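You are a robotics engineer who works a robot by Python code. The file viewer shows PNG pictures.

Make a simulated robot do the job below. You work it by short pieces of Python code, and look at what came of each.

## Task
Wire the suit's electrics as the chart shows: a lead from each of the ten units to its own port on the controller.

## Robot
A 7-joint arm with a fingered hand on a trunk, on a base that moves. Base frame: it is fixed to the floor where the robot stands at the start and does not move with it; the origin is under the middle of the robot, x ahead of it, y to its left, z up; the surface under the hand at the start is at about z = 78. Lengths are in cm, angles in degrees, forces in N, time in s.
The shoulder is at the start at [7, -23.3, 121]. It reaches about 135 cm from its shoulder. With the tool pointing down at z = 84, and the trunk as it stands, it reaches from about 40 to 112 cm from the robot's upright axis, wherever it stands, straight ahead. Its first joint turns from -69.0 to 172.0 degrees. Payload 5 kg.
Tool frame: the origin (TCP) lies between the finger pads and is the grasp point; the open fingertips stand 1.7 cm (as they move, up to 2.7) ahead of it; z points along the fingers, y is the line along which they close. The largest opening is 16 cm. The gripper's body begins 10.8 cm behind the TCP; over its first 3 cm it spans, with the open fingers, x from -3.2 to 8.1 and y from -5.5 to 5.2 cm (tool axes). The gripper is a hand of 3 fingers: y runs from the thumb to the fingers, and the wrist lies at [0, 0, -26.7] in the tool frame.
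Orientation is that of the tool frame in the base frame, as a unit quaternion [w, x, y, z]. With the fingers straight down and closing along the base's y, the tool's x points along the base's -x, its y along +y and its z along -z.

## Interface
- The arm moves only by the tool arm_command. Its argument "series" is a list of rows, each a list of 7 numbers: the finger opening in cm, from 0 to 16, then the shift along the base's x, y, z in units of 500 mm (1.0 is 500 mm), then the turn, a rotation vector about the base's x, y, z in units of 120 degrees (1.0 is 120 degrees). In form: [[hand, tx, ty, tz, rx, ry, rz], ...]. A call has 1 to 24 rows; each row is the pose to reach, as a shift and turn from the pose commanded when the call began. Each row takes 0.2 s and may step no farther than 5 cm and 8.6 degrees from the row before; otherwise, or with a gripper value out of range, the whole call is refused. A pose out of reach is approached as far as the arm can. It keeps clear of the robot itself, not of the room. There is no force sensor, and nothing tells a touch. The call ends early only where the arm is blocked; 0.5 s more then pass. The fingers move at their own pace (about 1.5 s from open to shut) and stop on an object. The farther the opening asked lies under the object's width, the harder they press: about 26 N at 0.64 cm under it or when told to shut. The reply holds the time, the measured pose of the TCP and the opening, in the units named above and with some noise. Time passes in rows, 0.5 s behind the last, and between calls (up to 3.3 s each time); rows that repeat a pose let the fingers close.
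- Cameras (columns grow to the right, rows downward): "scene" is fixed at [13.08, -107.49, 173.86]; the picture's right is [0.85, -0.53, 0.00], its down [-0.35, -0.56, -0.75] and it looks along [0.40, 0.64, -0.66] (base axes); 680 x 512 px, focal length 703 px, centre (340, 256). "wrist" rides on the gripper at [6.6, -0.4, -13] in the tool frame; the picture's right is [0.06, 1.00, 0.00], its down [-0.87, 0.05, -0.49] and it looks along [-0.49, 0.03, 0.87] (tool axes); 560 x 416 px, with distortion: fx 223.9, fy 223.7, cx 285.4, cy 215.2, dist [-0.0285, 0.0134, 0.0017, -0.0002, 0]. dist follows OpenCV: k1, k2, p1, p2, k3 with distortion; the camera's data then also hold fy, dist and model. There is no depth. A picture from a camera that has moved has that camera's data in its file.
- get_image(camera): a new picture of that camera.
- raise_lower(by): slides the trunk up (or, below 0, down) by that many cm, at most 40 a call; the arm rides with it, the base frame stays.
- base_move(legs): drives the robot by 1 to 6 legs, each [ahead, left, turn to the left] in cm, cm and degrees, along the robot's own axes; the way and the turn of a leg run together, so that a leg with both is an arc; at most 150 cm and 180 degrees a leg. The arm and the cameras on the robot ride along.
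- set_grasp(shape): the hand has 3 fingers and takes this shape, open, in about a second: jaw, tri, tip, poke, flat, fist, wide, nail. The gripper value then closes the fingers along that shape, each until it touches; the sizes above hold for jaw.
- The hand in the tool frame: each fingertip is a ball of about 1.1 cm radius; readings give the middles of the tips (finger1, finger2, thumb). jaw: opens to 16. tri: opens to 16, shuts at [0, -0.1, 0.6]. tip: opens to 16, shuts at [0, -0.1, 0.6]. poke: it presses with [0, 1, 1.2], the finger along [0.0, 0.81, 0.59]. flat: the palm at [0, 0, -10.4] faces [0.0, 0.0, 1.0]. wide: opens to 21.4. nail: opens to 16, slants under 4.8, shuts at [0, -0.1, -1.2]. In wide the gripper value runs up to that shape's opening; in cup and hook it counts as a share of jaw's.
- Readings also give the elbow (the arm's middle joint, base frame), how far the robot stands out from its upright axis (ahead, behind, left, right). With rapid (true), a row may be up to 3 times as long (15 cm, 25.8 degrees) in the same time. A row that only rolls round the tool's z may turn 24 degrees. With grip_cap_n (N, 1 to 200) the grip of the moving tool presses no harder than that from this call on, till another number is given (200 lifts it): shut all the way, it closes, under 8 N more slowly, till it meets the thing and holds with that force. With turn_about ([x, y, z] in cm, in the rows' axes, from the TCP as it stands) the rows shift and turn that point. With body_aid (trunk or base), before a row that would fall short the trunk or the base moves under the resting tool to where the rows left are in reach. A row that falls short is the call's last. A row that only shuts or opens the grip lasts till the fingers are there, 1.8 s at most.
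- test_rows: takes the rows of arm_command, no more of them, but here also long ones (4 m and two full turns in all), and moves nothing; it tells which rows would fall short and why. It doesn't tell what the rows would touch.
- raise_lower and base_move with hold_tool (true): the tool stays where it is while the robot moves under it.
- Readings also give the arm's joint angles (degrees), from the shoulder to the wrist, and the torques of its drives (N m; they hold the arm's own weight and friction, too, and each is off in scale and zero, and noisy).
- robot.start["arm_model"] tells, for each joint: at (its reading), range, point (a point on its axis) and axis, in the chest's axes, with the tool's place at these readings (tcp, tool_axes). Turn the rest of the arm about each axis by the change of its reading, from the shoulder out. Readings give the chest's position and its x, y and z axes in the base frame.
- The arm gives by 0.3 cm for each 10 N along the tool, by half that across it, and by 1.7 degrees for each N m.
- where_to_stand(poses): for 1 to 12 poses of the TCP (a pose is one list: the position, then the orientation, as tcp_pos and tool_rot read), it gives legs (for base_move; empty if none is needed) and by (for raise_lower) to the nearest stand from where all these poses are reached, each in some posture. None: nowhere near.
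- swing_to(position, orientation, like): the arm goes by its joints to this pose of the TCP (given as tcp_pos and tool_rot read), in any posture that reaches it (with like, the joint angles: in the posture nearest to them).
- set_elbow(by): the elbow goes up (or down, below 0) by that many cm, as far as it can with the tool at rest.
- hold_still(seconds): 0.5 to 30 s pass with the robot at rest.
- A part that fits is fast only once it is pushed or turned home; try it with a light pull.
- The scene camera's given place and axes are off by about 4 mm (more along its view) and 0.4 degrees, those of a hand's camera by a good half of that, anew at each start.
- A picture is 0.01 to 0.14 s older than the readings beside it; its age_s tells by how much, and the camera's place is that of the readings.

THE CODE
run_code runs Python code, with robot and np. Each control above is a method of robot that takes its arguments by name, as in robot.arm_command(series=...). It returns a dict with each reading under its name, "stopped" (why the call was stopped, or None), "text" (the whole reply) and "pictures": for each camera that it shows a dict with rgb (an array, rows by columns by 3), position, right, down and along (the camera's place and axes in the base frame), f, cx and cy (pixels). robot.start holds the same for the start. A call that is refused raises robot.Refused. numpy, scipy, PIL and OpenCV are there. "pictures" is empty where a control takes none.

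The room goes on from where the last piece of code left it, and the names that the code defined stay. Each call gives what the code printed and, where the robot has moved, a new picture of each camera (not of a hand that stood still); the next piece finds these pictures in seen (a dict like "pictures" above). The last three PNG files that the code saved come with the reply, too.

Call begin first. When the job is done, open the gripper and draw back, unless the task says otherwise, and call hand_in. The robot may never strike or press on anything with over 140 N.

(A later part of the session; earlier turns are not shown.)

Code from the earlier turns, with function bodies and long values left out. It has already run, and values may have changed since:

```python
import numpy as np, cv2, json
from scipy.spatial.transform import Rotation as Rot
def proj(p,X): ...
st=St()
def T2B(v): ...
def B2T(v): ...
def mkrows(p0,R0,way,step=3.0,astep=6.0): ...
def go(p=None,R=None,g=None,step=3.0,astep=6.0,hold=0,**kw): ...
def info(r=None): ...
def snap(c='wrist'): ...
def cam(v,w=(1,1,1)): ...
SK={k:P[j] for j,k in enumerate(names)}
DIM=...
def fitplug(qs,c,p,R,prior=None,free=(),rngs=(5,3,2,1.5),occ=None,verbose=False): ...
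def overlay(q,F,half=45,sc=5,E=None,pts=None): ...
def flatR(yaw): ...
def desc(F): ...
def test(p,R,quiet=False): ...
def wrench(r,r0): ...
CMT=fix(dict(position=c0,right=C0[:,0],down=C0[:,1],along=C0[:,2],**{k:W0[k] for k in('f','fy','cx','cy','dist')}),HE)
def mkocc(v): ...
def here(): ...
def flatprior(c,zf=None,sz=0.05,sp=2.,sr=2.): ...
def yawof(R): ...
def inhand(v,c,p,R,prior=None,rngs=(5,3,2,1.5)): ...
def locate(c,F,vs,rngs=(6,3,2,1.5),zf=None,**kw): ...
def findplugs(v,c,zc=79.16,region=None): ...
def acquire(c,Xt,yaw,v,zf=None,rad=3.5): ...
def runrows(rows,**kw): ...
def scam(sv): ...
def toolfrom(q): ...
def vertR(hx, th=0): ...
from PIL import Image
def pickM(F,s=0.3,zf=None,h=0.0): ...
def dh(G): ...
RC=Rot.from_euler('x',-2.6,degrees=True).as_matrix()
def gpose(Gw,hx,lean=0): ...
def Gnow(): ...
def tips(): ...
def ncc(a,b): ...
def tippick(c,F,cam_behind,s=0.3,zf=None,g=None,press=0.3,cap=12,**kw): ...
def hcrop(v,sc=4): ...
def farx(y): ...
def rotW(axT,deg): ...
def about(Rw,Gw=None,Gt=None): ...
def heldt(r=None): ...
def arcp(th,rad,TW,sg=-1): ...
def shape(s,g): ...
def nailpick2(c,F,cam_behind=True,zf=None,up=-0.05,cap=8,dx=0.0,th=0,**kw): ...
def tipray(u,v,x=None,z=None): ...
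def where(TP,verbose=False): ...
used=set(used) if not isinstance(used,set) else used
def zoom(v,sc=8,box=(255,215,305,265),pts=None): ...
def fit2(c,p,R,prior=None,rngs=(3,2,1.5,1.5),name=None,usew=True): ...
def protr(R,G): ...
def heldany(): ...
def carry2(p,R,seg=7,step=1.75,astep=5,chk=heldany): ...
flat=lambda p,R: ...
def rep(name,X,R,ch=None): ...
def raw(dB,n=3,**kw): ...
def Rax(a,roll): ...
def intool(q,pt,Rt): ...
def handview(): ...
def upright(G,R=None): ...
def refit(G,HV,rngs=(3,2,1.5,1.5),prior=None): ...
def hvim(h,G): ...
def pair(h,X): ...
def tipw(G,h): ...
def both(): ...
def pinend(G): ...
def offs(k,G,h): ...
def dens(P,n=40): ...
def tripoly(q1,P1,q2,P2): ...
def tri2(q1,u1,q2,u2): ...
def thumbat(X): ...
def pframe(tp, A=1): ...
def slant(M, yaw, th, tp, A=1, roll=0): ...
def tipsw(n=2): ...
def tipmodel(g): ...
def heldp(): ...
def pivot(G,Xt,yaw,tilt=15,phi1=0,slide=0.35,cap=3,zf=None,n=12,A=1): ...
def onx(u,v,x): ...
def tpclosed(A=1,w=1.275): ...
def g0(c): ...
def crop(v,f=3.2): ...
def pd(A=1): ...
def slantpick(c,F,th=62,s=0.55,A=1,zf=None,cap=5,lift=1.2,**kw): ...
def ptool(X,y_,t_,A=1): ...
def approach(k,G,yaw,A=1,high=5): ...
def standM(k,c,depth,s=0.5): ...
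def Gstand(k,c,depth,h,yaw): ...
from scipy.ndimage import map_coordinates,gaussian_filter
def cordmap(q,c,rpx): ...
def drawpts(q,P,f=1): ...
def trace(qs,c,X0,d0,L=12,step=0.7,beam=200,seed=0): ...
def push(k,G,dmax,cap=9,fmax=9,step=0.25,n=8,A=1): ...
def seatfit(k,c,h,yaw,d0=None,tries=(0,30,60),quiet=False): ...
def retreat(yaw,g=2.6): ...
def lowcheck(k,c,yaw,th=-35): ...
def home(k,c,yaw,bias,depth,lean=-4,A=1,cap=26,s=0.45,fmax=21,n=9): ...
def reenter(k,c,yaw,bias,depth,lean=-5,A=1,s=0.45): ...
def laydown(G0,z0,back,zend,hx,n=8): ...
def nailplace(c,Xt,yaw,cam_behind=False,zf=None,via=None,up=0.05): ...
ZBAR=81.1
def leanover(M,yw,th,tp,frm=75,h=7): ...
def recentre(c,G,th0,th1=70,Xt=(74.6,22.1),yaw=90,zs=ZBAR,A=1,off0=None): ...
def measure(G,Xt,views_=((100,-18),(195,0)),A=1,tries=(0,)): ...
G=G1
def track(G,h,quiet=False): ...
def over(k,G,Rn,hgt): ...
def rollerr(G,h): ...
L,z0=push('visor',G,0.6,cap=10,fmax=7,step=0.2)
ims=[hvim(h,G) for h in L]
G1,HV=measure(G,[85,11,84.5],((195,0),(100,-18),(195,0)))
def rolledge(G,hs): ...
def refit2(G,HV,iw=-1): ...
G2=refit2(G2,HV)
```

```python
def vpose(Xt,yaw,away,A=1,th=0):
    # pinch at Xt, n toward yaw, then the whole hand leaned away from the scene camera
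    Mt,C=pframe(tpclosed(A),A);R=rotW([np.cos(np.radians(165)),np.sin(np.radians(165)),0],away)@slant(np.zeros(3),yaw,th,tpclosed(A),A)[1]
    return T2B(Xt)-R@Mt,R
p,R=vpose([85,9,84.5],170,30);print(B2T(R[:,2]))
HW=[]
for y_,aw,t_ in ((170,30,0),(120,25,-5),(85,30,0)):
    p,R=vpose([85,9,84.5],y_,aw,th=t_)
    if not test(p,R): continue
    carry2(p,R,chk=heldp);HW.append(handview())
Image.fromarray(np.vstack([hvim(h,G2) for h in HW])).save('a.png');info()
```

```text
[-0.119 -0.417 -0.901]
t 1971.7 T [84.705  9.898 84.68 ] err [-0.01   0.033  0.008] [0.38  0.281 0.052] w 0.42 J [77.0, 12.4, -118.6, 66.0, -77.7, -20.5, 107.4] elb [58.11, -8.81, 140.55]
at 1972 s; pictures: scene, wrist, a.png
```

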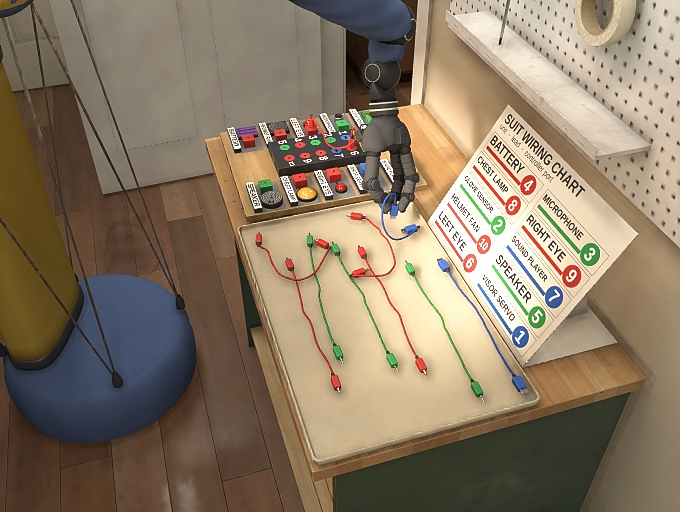

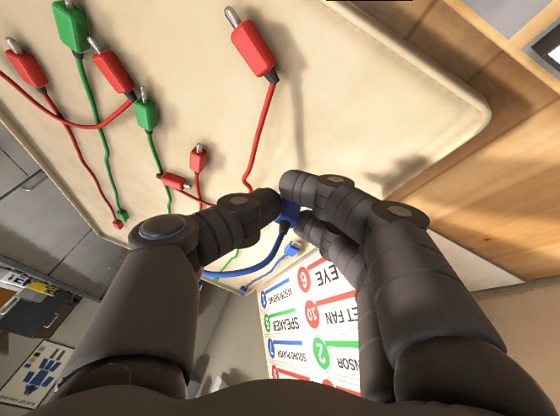

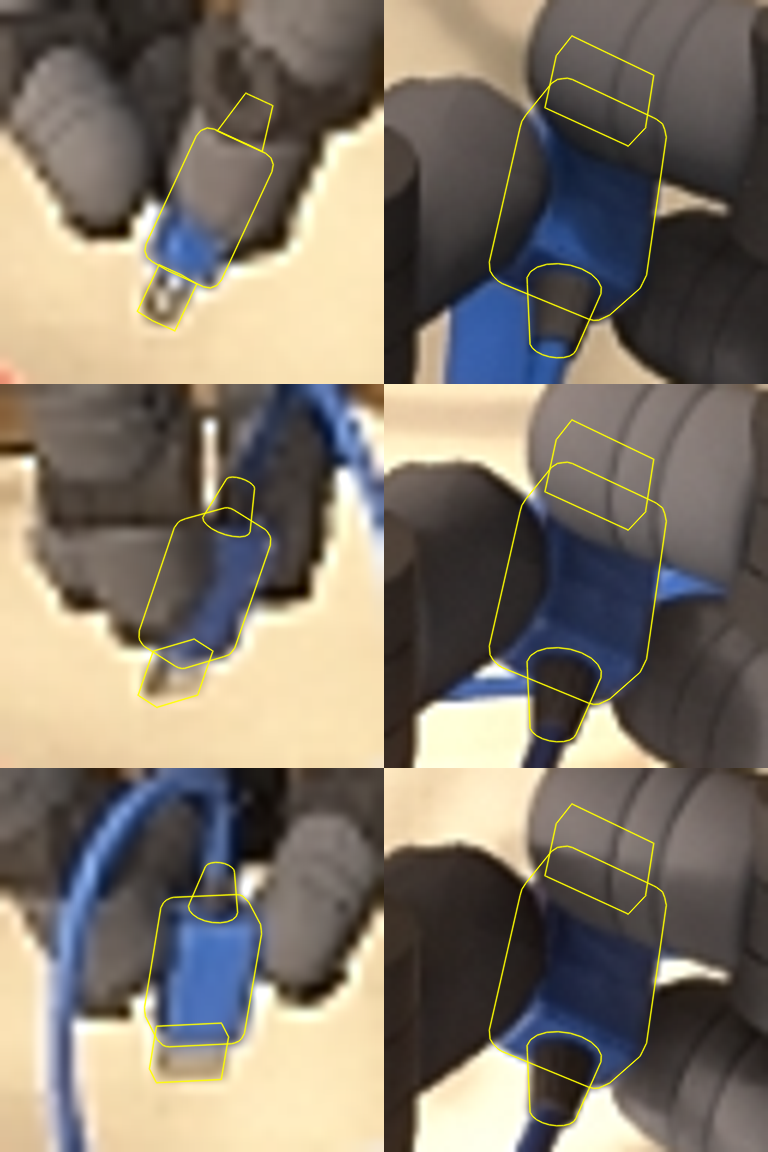

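```python
G3=refit2(G2,HW);G=G3;Image.fromarray(np.vstack([hvim(h,G3) for h in HW])).save('b.png')
def push(k,G,dmax,fmax=9,step=0.25,n=8,A=1,dxy=(0,0)):
    h=handview();o,a=offs(k,G,h);r0=st.last;z0=st.p[2]-o[2];L=[h]
    go(st.p-T2B([o[0]-dxy[0],o[1]-dxy[1],0])*0.7+[0,0,-(o[2]+0.15)],step=0.25,hold=1);out=[]
    for i in range(n):
        h=handview();o,a=offs(k,G,h);F=wrench(st.last,r0);dc=z0-st.p[2];L.append(h)
        print('cmd %.2f depth %.2f'%(dc,-o[2]),'xy',o[:2].round(2),'F',F.round(1),'pd %.2f'%pd(A))
        if -o[2]>dmax-0.06 or F[2]>fmax or dc+o[2]>0.035*fmax+0.05 or pd(A)<2.7: break
        go(st.p-[0,0,min(step,dmax+o[2]+0.1)],hold=1)
    return L,z0
carry2(*ptool([85,18,89],180,-10),chk=heldp)
h=approach('visor',G,180,high=3);print(offs('visor',G,h),rollerr(G,h))
L,z0=push('visor',G,0.6,fmax=8,step=0.2)
ims=[hvim(h,G) for h in L];Image.fromarray(np.vstack([ims[0]]+ims[-2:])).save('a.png')
```

```text
roll edge 7  shift -0.27 strength 0.295
c [-0.63  0.36  1.2 ] ax [0.46 0.15 0.88] phi 28 x [ 0.52 -0.85 -0.12] tip [0.27 0.65 2.91] n [33, 48, 72, 33] mad 0.11
off [0.04 0.05 0.63] ax [-0. -0. -1.] [[1.49, 0.55, 0.36], [-1.49, 1.64, 0.8], [0.05, -1.29, 0.4]]
(array([-0.083, -0.005,  0.494]), array([-0., -0., -1.])) -0.14060200618922636
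cmd 0.15 depth 0.12 xy [ 0.04 -0.08] F [ 1.8  1.6 -0.2] pd 3.25
cmd 0.35 depth 0.24 xy [ 0.01 -0.11] F [0.7 1.5 1.7] pd 3.04
cmd 0.55 depth 0.39 xy [ 0.02 -0.07] F [0.4 2.2 4.4] pd 3.04
cmd 0.75 depth 0.48 xy [ 0.03 -0.09] F [2.7 1.8 4.1] pd 3.04
cmd 0.95 depth 0.58 xy [ 0.01 -0.04] F [2.6 0.4 5.4] pd 3.04
at 1990 s; pictures: scene, wrist, b.png, a.png
```

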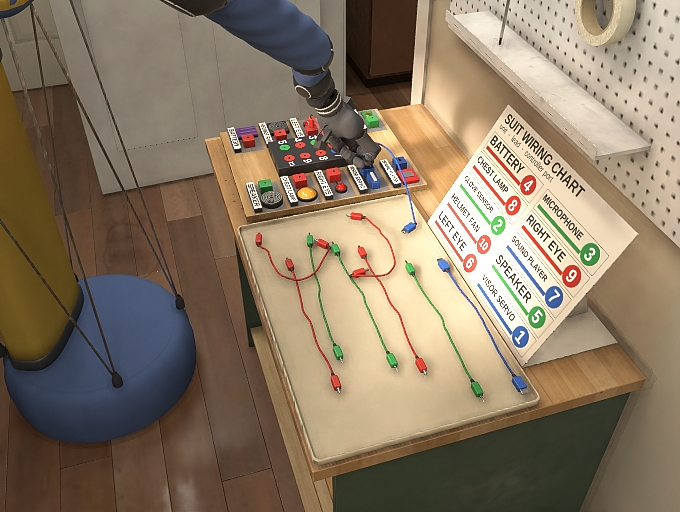

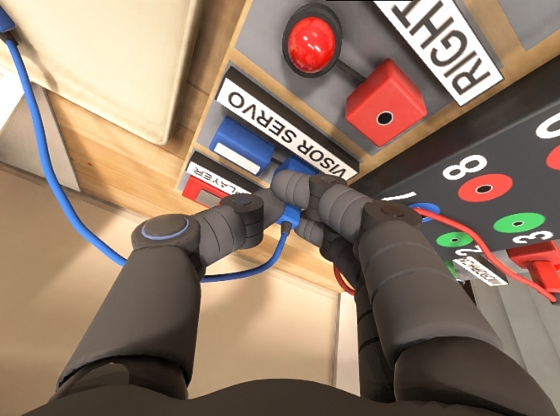

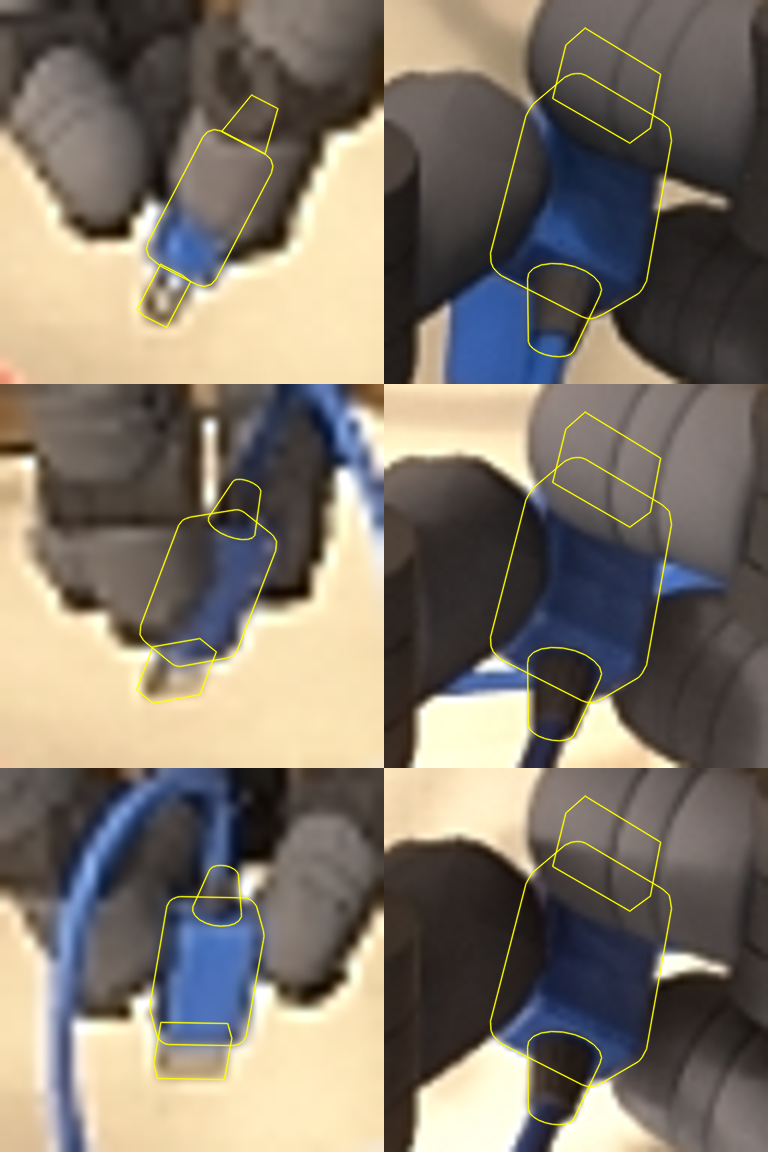

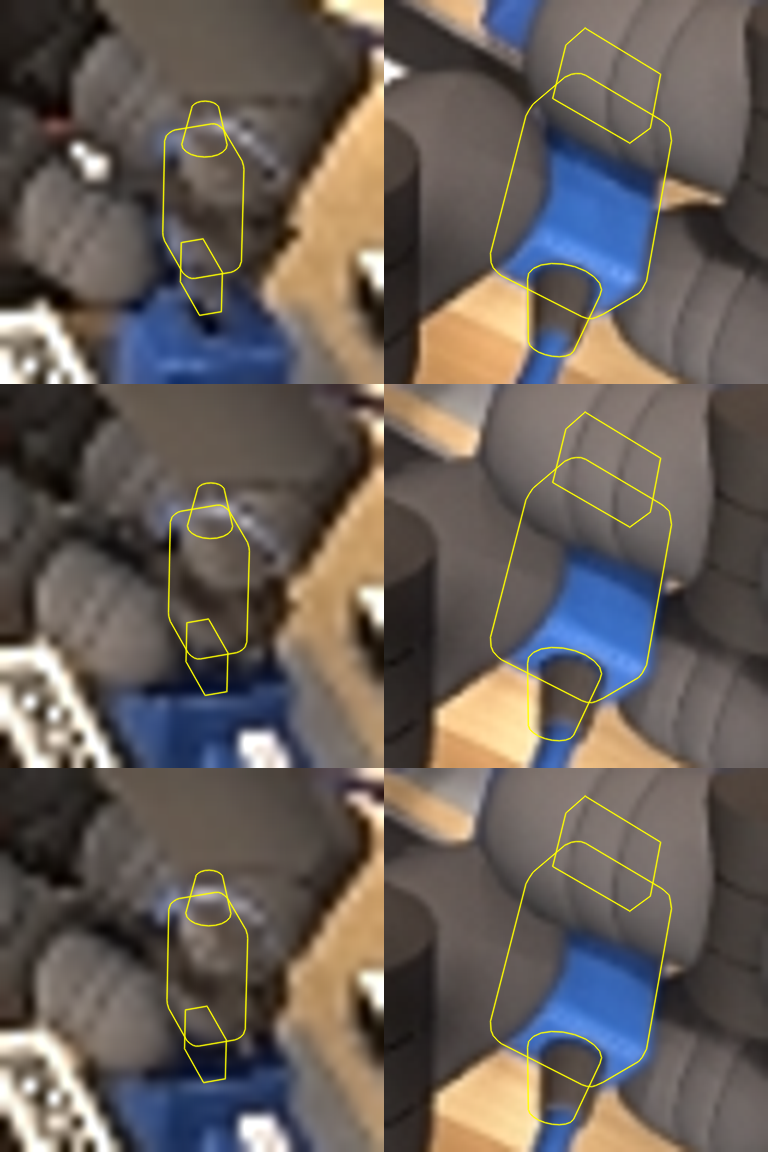

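```python
def stage2(k,c,L,yaw,d0,lean0=-15):
    h=L[-1];bias=h['pt']-st.p;bias[2]=0;gg=g0(c)+0.45
    go(st.p+[0,0,0.25],hold=1);p,R=slant(standM(k,c,d0,0.45)-bias,yaw,lean0,tipmodel(gg));go(p,R,g=gg,step=0.4,astep=5,hold=1,grip_cap_n=8)
    h=handview();gp,dy,im=seatfit(k,c,h,yaw,d0);return bias,gp,dy,im
bias,gp,dy,im=stage2('visor','b',L,180,0.45);Image.fromarray(im).save('a.png')
```

```text
gap 0.24 roll 4 n [70] mad 0.15 sc 47
at 1992 s; pictures: scene, wrist, a.png
```

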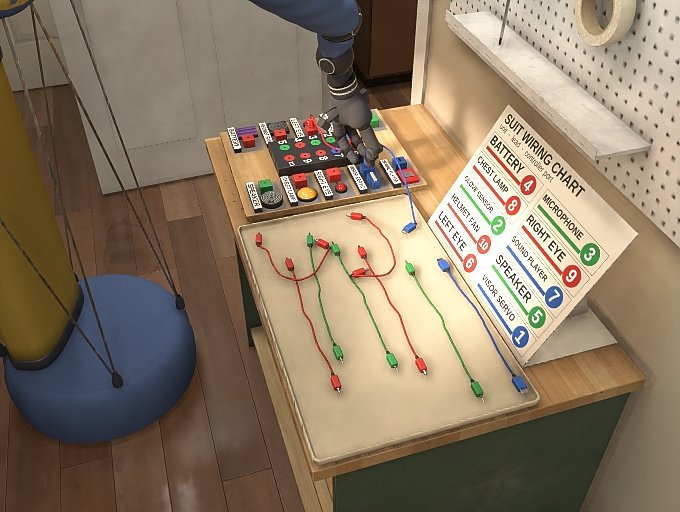

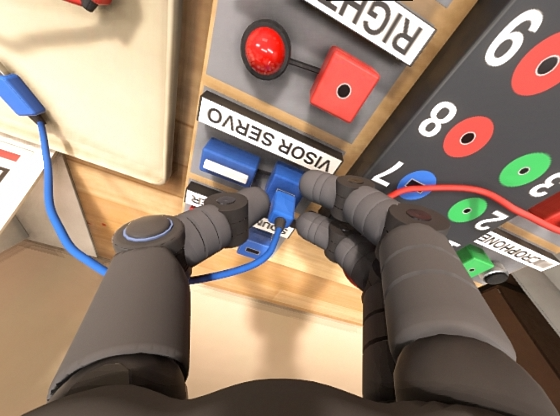

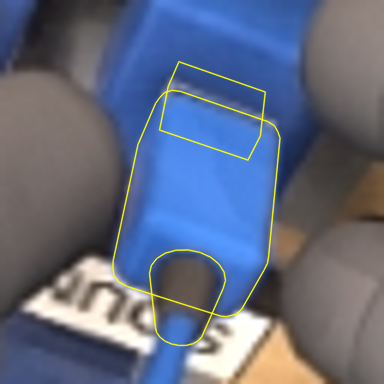

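```python
def finish(k,c,yaw,bias,gp,lean=-4,ylow=None,low=True):
    d=DIM[c]['lp']-gp;gg=g0(c)+0.45
    p,R=slant(standM(k,c,d,0.45)-bias,yaw,lean,tipmodel(gg));go(p,R,step=0.5,astep=5,hold=1)
    h=home(k,c,yaw,bias,d,lean=lean,fmax=19);g1,dy,im=seatfit(k,c,h,yaw);used.add(k);retreat(yaw,g=g0(c)+1.7)
    if low: g2,im2=lowcheck(k,c,ylow or yaw);im=np.hstack([im,im2])
    return im
Image.fromarray(finish('visor','b',184,bias,0.3)).save('a.png')
```

```text
[[1.51, -0.17, 0.3], [-1.47, 1.69, 0.63], [0.01, -1.11, 0.29]] 3.19
0.3/0.06/5N 0.6/0.15/15N 0.9/0.30/13N 1.2/0.54/15N 1.5/0.71/20N pd 3.12
gap 0.13 roll -13 n [54] mad 0.17 sc 35
gap 0.04 roll -6 n [73] mad 0.19 sc 38
at 2007 s; pictures: scene, wrist, a.png
```

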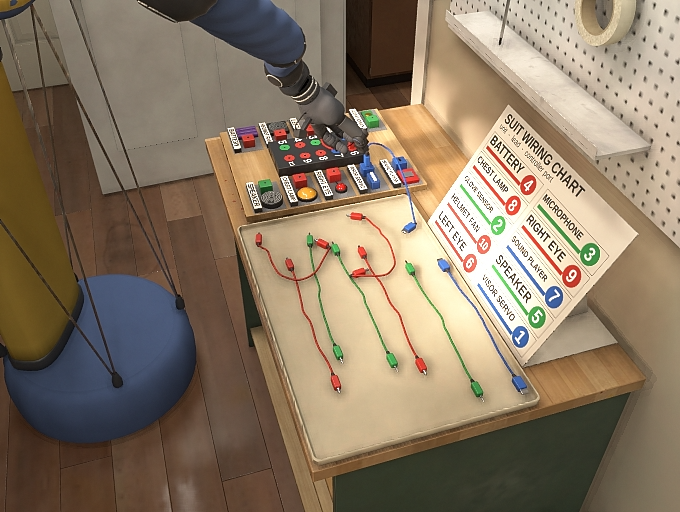

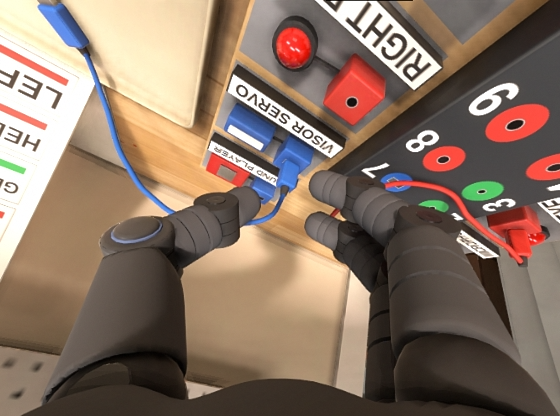

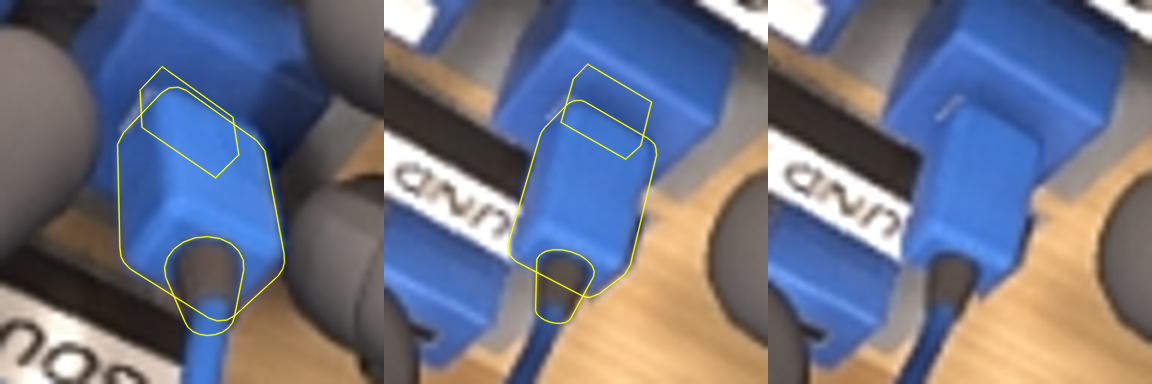

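```python
p,R=gpose(T2B([80,18,93]),190);go(p,R,g=4);p,R=gpose(T2B([86,9,86.5]),225);go(p,R,hold=1);v=here();print(findplugs(v,'b',79.1,(87,8,5)))
F=acquire('b',np.array([87.5,8]),225,v);Image.fromarray(overlay(cam(v),F,50,7)).save('a.png')
```

```text
[(array([88.51 ,  7.824]), np.float64(-152.05642828183232))]
c [88.502  7.787 79.083] yaw -152.1 pitch -0.0 roll 0.6 n [83] mad 0.10
at 2011 s; pictures: scene, wrist, a.png
```

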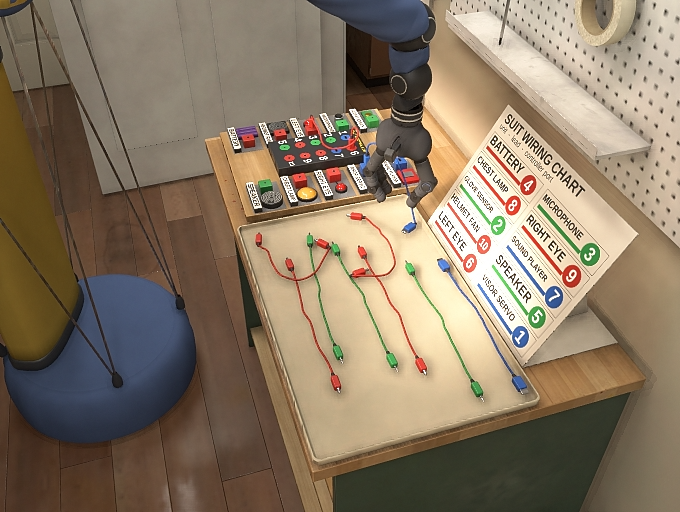

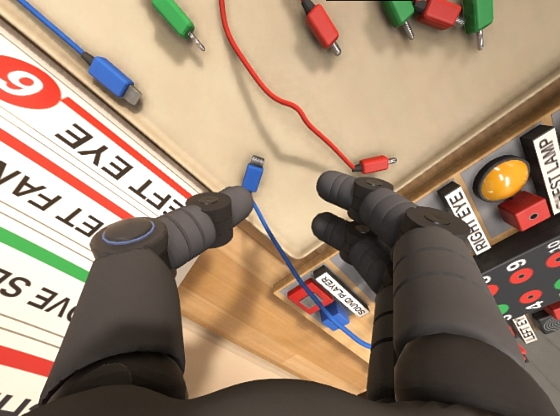

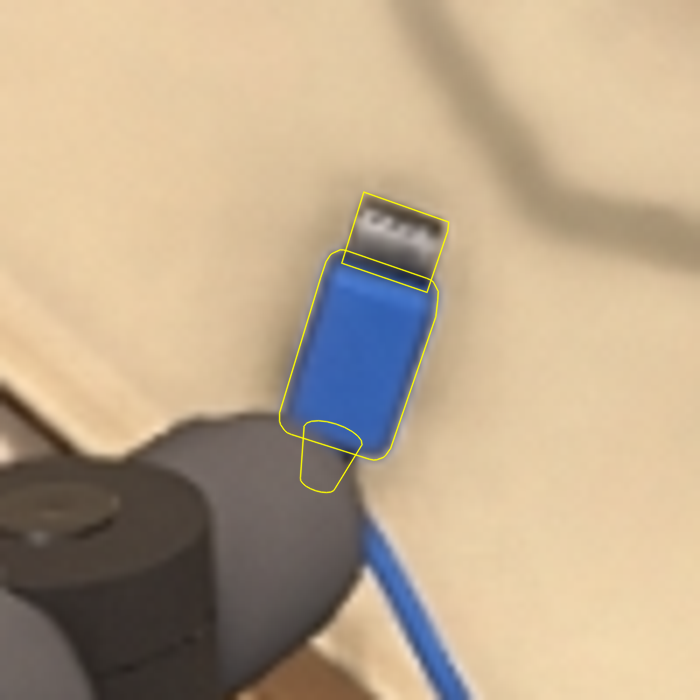

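```python
def vpick(c,F,cam_behind=False,zf=None,s=0.0,cap=6,**kw):
    w=DIM[c]['w'];fl=180 if cam_behind else 0
    p,R=gpose(pickM(F,s,zf),yawof(F['R'])+fl);go(p+[0,0,2.5],R,g=w+0.65,hold=2,grip_cap_n=cap);v=here();F=locate(c,F,[v],rngs=(3,2,1.5),zf=zf,**kw)
    p,R=gpose(pickM(F,s,zf),yawof(F['R'])+fl);r0=go(p+[0,0,0.8],R,step=0.9);go(p+[0,0,-0.15],step=0.35);L=[here()]
    go(g=0,hold=4);L.append(here());print('Fz %.1f'%wrench(st.last,r0)[2],tips())
    pt,Rt=toolfrom(cam(L[-1]));G={'c':c,'p':Rt.T@(F['p']-pt),'R':Rt.T@F['R']}
    go(st.p+[0,0,1.6],step=0.5);L.append(here());print(tips())
    return G,L
G,L=vpick('b',F);G1=inhand(L[-1],'b',G['p'],G['R'],prior=lambda p,R:np.array([(p[2]-G['p'][2])/0.2]),rngs=(4,3,2,1.5));print(dh({**G,'n':0,'mad':0}),dh(G1),sep='\n')
Image.fromarray(np.hstack([crop(v) for v in L[:2]]+[overlay(G1['q'],G1,35,6.4)])).save('a.png')
```

```text
c [88.622  7.884 79.075] yaw -151.1 pitch 0.2 roll -3.3 n [127] mad 0.06
Fz 7.9 [[1.47, 1.51, 0.54], [-1.6, 1.51, 0.65], [-0.02, -1.94, 0.51]]
[[1.47, 1.51, 0.54], [-1.54, 1.62, 0.65], [-0.01, -1.82, 0.52]]
c [ 0.05 -0.04  1.15] ax [ 1. -0. -0.] phi 90 x [-0.   -1.    0.02] tip [ 2.01 -0.04  1.15] n 0 mad 0.00
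c [ 0.06 -0.12  1.24] ax [ 1.    0.02 -0.07] phi 94 x [ 0.01 -1.   -0.03] tip [ 2.01 -0.08  1.1 ] n [72] mad 0.02
at 2021 s; pictures: scene, wrist, a.png
```

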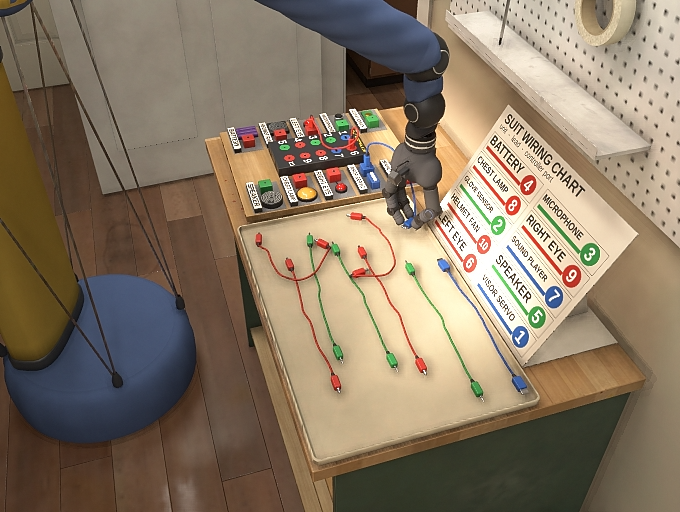

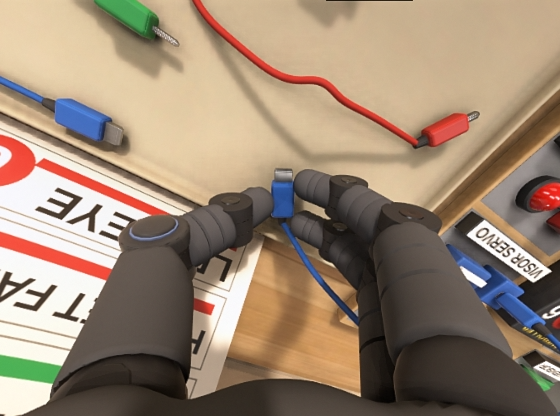

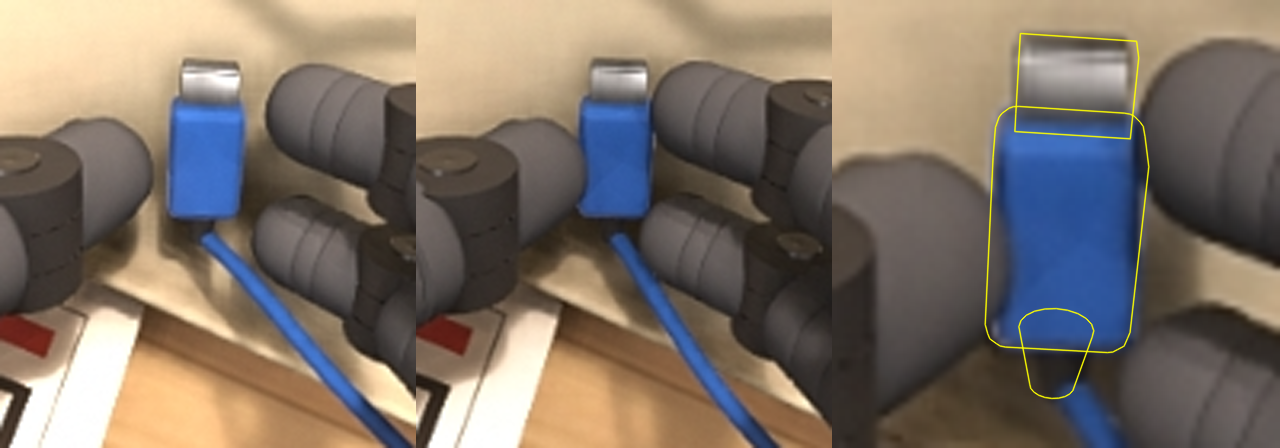

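```python
G=G1
def held3(): t=np.array(tips());return max(t[0,1],t[1,1])-t[2,1]>2.15
def barset(c,G,Xt=(74.6,22.75),yaw=90,zs=ZBAR,th1=70,s=0.55,cam_behind=False):
    D=DIM[c];Pw=T2B([Xt[0],Xt[1],zs+D['h']/2]);R=vertR(yaw+(180 if cam_behind else 0))@RC
    a=B2T(R@G['R'][:,2]);R=rotW([0,0,1],((yaw-np.degrees(np.arctan2(a[1],a[0]))+180)%360-180))@R
    p=Pw-R@G['p'];carry2(p+[0,0,4.5],R,chk=held3);go(p+[0,0,1.0],R,step=1.2,hold=1);h=handview()
    G=inhand(h['v'],c,G['p'],G['R'],prior=lambda p_,R_:np.array([(p_[2]-G['p'][2])/0.15]),rngs=(3,2,1.5));print(dh(G))
    b=h['pt']-st.p;p=Pw-R@G['p']-b;r0=st.last;go(p+[0,0,-0.08],R,step=0.35,hold=1);L=[here()];print('F',wrench(st.last,r0).round(1))
    ga=D['w']+0.25;gb=g0(c)+0.3;go(g=ga,hold=2);p0,R0=gpose(Pw+[0,0,0.12],yaw);go(p0-b,R0,step=0.3);L.append(here())
    a=T2B([np.cos(np.radians(yaw)),np.sin(np.radians(yaw)),0]);rows=[]
    for k in np.linspace(0,1,15)[1:]:
        g=ga+(gb-ga)*np.clip(2*k-0.6,0,1);tp_=tipmodel(g);Mt,C=pframe(tp_);M=Pw+[0,0,0.1*(1-k)+0.03]-a*(0.75+(s-0.75)*k)
        kk=np.clip(k*2.0,0,1);R1=slant(M,yaw,th1*k,tp_)[1];Ry_=vertR(yaw)@Rot.from_euler('y',th1*k*(1-kk)*0.0,degrees=True).as_matrix()@RC
        Rz=slant(M,yaw,0,tp_)[1];dR=Rot.from_matrix(Rz.T@Ry_).as_rotvec()*(1-kk);Rk=R1@Rot.from_rotvec(dR).as_matrix()
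        u=Rk@(tp_[1]-tp_[2]);ro=np.degrees(np.arctan2(u[2],np.linalg.norm(u[:2])));side=np.sign(np.cross(a,u)[2]);Rk=Rot.from_rotvec(a*np.radians(-ro*side)).as_matrix()@Rk
        rows.append((M-Rk@Mt-b,Rk,g))
    way=mkrows(st.p,st.R,rows,0.6,6.5);runrows(way[:len(way)//2]);L.append(here());runrows(way[len(way)//2:]);h=handview();L.append(h['v'])
    q=dict(h['q']);q.pop('f32',None);F=fitplug([q],c,Pw,flatR(yaw),prior=flatprior(c,zs,sz=0.03,sp=2,sr=2),rngs=(6,4,3,2,1.5),occ=[mkocc(h['v'])]);print(desc(F))
    return F,h,L,overlay(q,F,35,6.4)
carry2(*gpose(T2B([85,11,86]),195),chk=held3);carry2(*gpose(T2B([78,17,87]),130),chk=held3)
F,h,L,im=barset('b',G)
Image.fromarray(np.vstack([np.hstack([crop(v) for v in L[:3]]),np.hstack([crop(L[3]),im,0*im])[:,:1248]])).save('a.png')
```

```text
c [ 0.08 -0.08  1.3 ] ax [0.97 0.   0.23] phi 77 x [ 0. -1. -0.] tip [ 1.98 -0.07  1.75] n [74] mad 0.01
F [0.1 0.  1.2]
c [74.458 22.673 81.7  ] yaw 91.7 pitch 0.0 roll -0.6 n [105] mad 0.10
at 2039 s; pictures: scene, wrist, a.png
```

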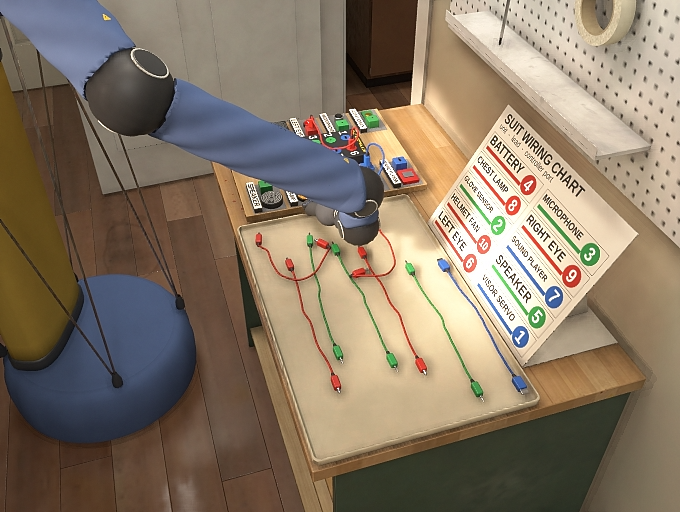

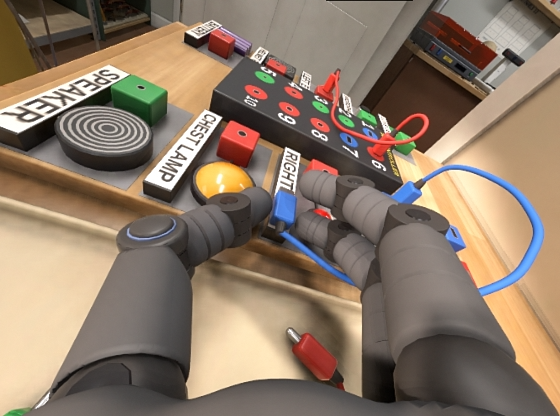

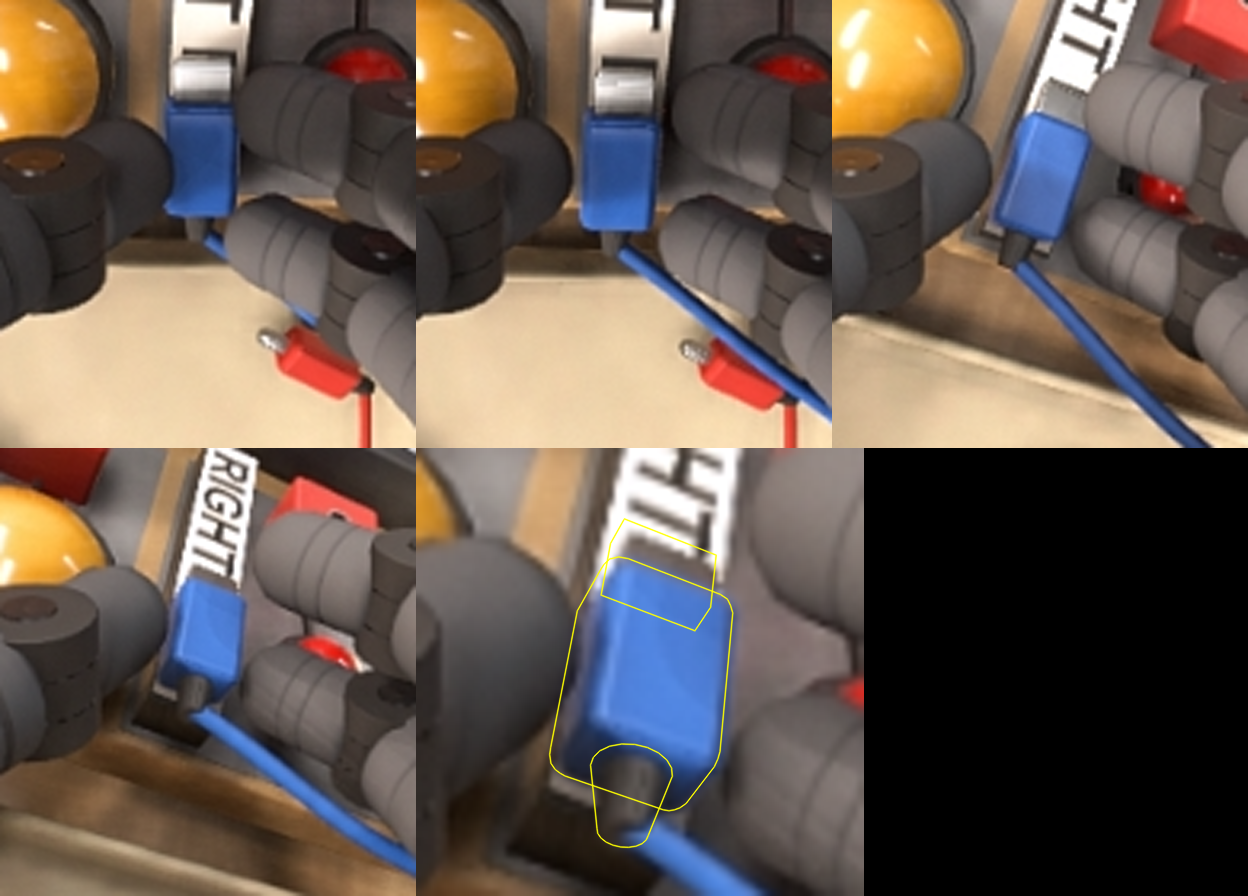

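```python
def bargrip(c,F,h,th=70,s=0.55,cap=14,zs=ZBAR):
    b=h['pt']-st.p;yw=yawof(F['R']);M=F['p']-flatR(yw)[:,2]*s;M[2]=zs+DIM[c]['h']/2+0.05;tp_=tpclosed(1,DIM[c]['w'])
    p,R=slant(M,yw,th,tp_);go(p-b,R,step=0.3);go(g=0,hold=5,grip_cap_n=cap);h=handview();q=dict(h['q']);q.pop('f32',None)
    F=fitplug([q],c,F['p'],F['R'],prior=flatprior(c,zs,sz=0.04,sp=3,sr=4),rngs=(4,3,2,1.5),occ=[mkocc(h['v'])])
    G=dict(F);G['p']=h['Rt'].T@(F['p']-h['pt']);G['R']=h['Rt'].T@F['R'];print(dh(G),tips(),'%.2f'%pd());im=overlay(q,F,32,6)
    go(st.p+[0,0,2.5],step=0.7);print(tips(),'%.2f'%pd());return G,im
def measure2(G,Xt,vs_=((85,30,0),(170,30,0))):
    HW=[]
    for y_,aw,t_ in vs_:
        p,R=vpose(Xt,y_,aw,th=t_);carry2(p,R,chk=heldp);HW.append(handview())
    G1=refit2(G,HW);G1=refit2(G1,HW);print(tips(),'%.2f'%pd());return G1,HW
G,im=bargrip('b',F,h)
carry2(*ptool([80,14,87],90,30),chk=heldp)
G1,HW=measure2(G,[85,10,84.5]);Image.fromarray(np.vstack([np.hstack([im,im*0])]+[hvim(h,G1) for h in HW])).save('a.png')
```

```text
c [-0.81  0.38  0.98] ax [0.28 0.21 0.94] phi 17 x [ 0.46 -0.88  0.06] tip [-0.25  0.79  2.81] n [25] mad 0.06 [[1.5, -0.24, 0.49], [-1.44, 1.59, 0.59], [0.0, -1.39, 0.59]] 3.31
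[[1.5, -0.24, 0.49], [-1.44, 1.59, 0.59], [0.0, -1.39, 0.59]] 3.31
roll edge -3  shift -0.12 strength 0.181
c [-0.65  0.25  1.01] ax [0.35 0.12 0.93] phi 21 x [ 0.38 -0.92 -0.03] tip [0.04 0.47 2.82] n [72, 41, 25] mad 0.12
roll edge 6  shift -0.20 strength 0.201
c [-0.69  0.23  1.01] ax [0.32 0.1  0.94] phi 19 x [ 0.47 -0.88 -0.07] tip [-0.06  0.43  2.85] n [72, 39, 26] mad 0.13
[[1.5, -0.24, 0.49], [-1.44, 1.59, 0.59], [0.0, -1.39, 0.59]] 3.31
at 2057 s; pictures: scene, wrist, a.png
```

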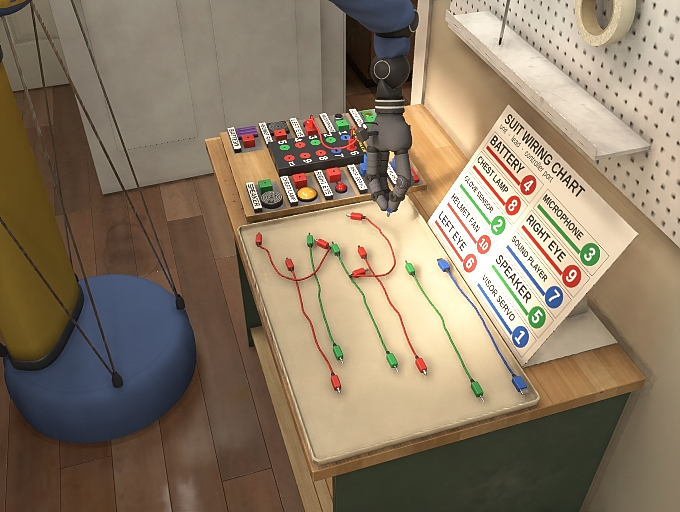

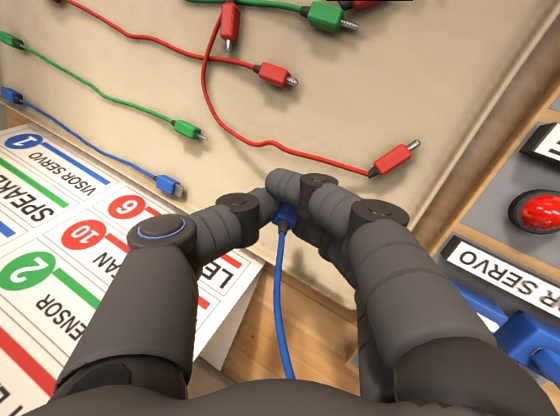

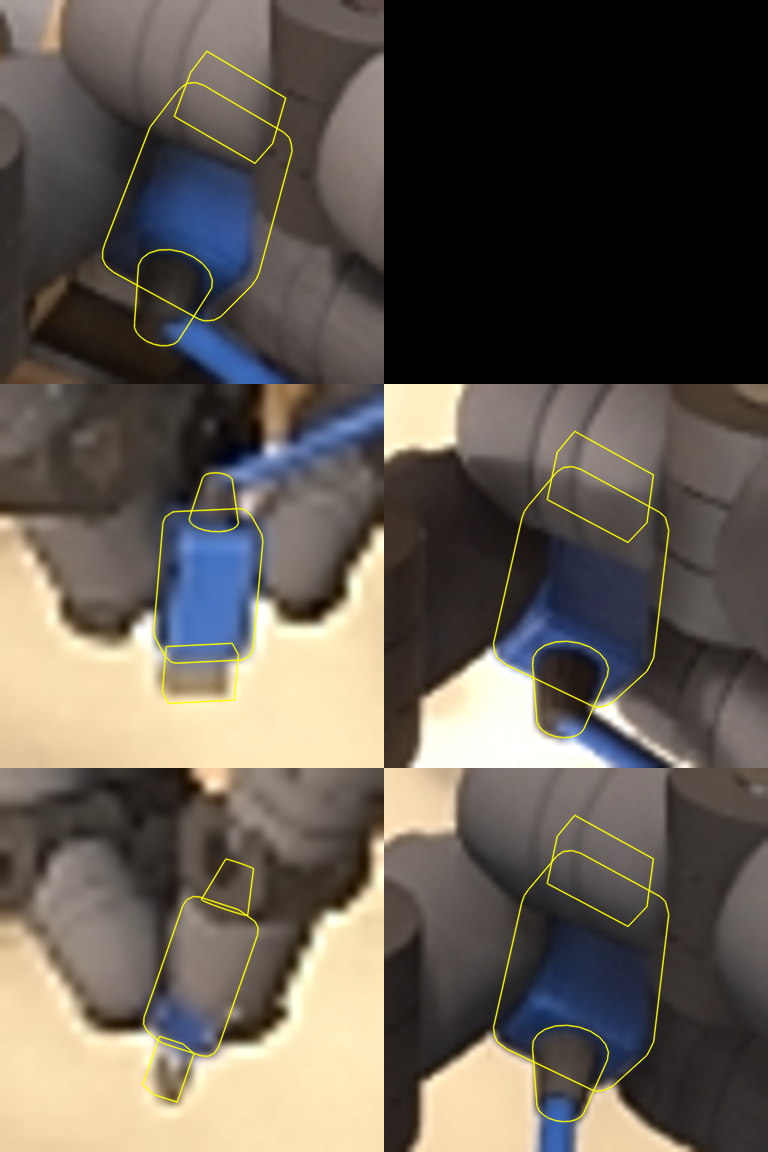

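```python
G=G1
carry2(*ptool([86,22,94],175,0),chk=heldp);carry2(*ptool([91,37,95],170,0),chk=heldp);h1=handview();carry2(*ptool([88,46,95],190,-10),chk=heldp);h2=handview()
P=trace([h1['q'],h2['q'],scam(snap('scene'))],'r',SK['leye']+[0,0,3.3],T2B([0.3,-1,-0.2]),L=27.5);print(np.array([B2T(x) for x in P]).round(1)[::3])
Image.fromarray(np.hstack([drawpts(h_['q'],P,2)[:460,200:900] for h_ in (h1,h2)])).save('a.png')
```

```text
[[77.5 48.7 85.5]
 [77.7 47.  84.3]
 [78.1 45.1 83.5]
 [78.1 43.  83.3]
 [78.1 40.9 83. ]
 [78.5 38.9 82.8]
 [79.2 36.9 82.9]
 [79.8 35.1 83.7]
 [81.3 33.8 84.4]
 [83.2 33.1 85.1]
 [84.6 33.  86.6]
 [85.2 34.  88.3]
 [84.8 35.7 89.5]
 [83.8 37.3 90.3]]
at 2067 s; pictures: scene, wrist, a.png
```

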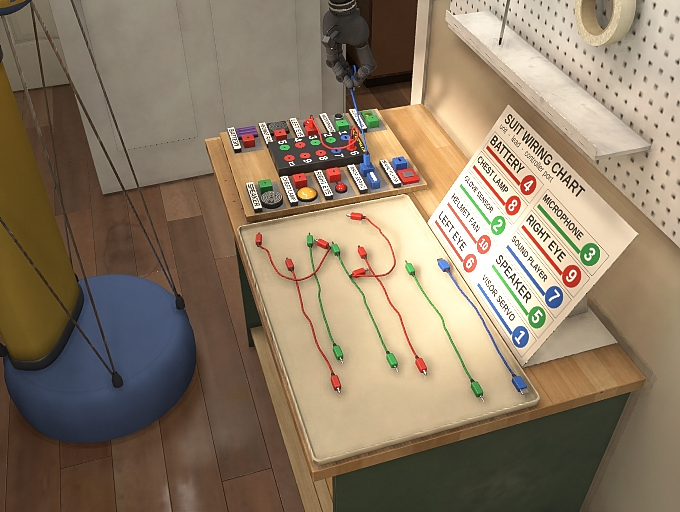

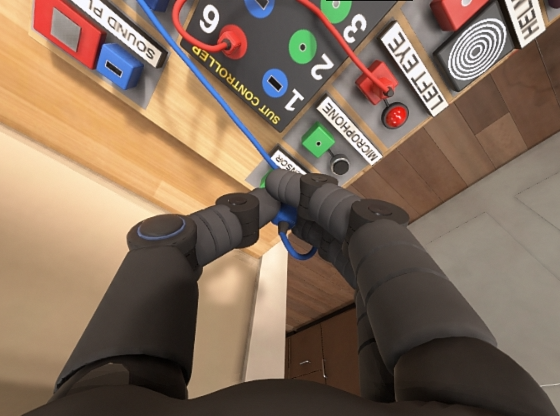

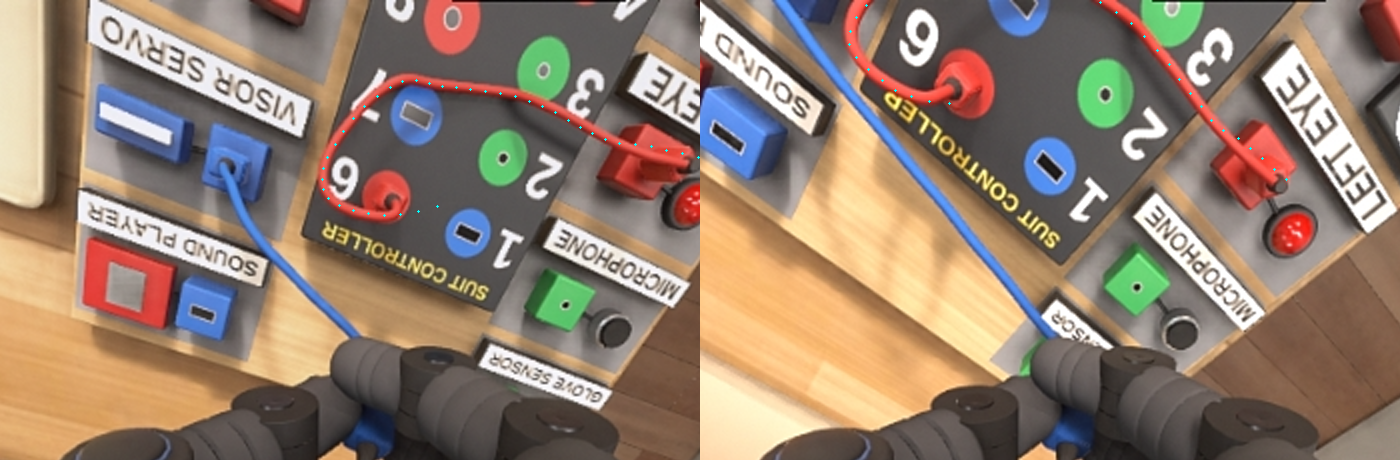

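```python
def insert1(k,G,yaw,high=4,dmax=0.62,fmax=8,dxy=(0,0)):
    h=approach(k,G,yaw,high=high);L,z0=push(k,G,dmax,fmax=fmax,step=0.2,dxy=dxy)
    ims=[hvim(h,G) for h in L];return L,np.vstack([ims[0],ims[-1]])
carry2(*ptool([86,42,91],180,-18),chk=heldp)
L,im=insert1('1',G,180,dxy=(0,0.04));Image.fromarray(im).save('a.png')
```

```text
off [ 0.06 -0.04  0.75] ax [ 0.  0. -1.] [[1.5, -0.24, 0.49], [-1.44, 1.59, 0.59], [0.0, -1.39, 0.59]]
cmd 0.15 depth 0.07 xy [-0.04 -0.01] F [0.8 1.2 2.5] pd 3.35
cmd 0.35 depth 0.21 xy [-0.02  0.04] F [-0.   0.3  4.9] pd 3.35
cmd 0.55 depth 0.36 xy [-0.03  0.05] F [0.2 1.7 6.4] pd 3.35
cmd 0.75 depth 0.47 xy [-0.02  0.09] F [-0.5 -1.   8.4] pd 3.35
at 2077 s; pictures: scene, wrist, a.png
```

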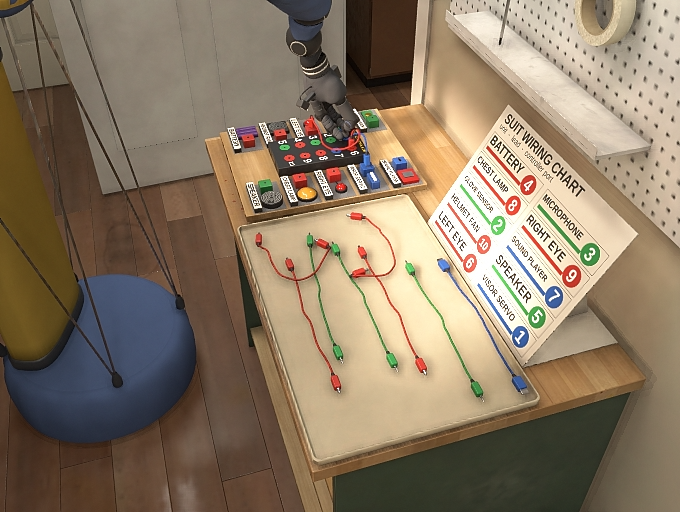

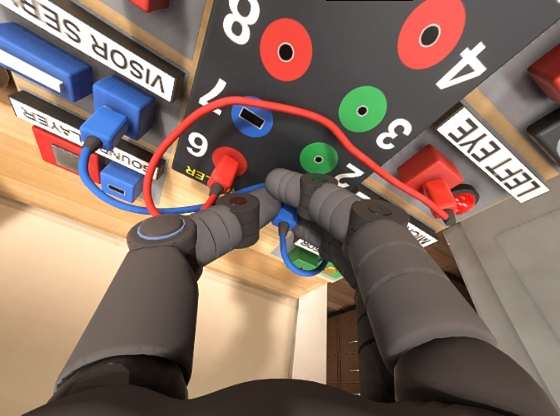

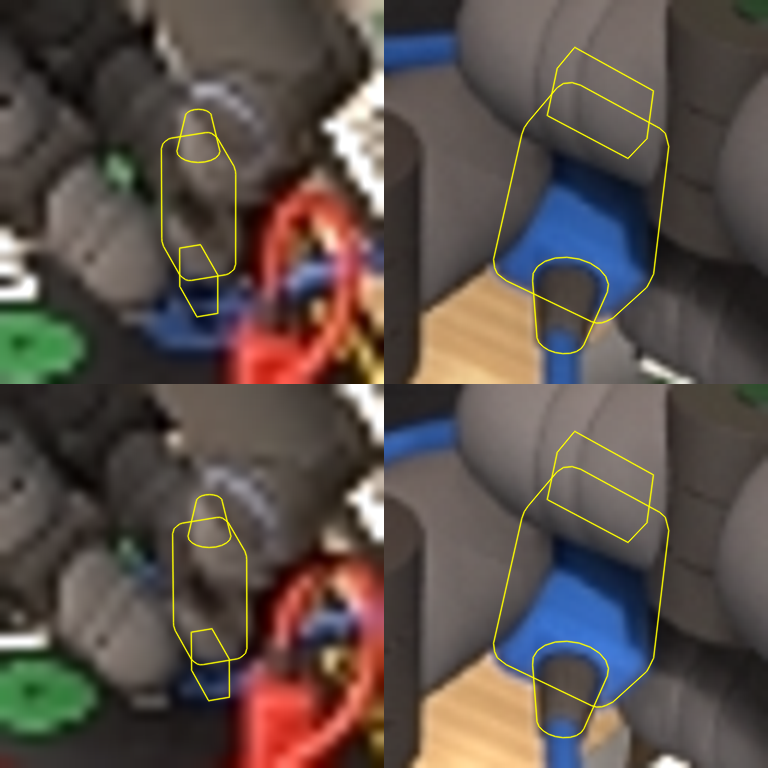

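```python
bias,gp,dy,im=stage2('1','b',L,180,0.42);Image.fromarray(im).save('a.png')
```

```text
gap 0.67 roll -19 n [71] mad 0.23 sc 37
at 2080 s; pictures: scene, wrist, a.png
```

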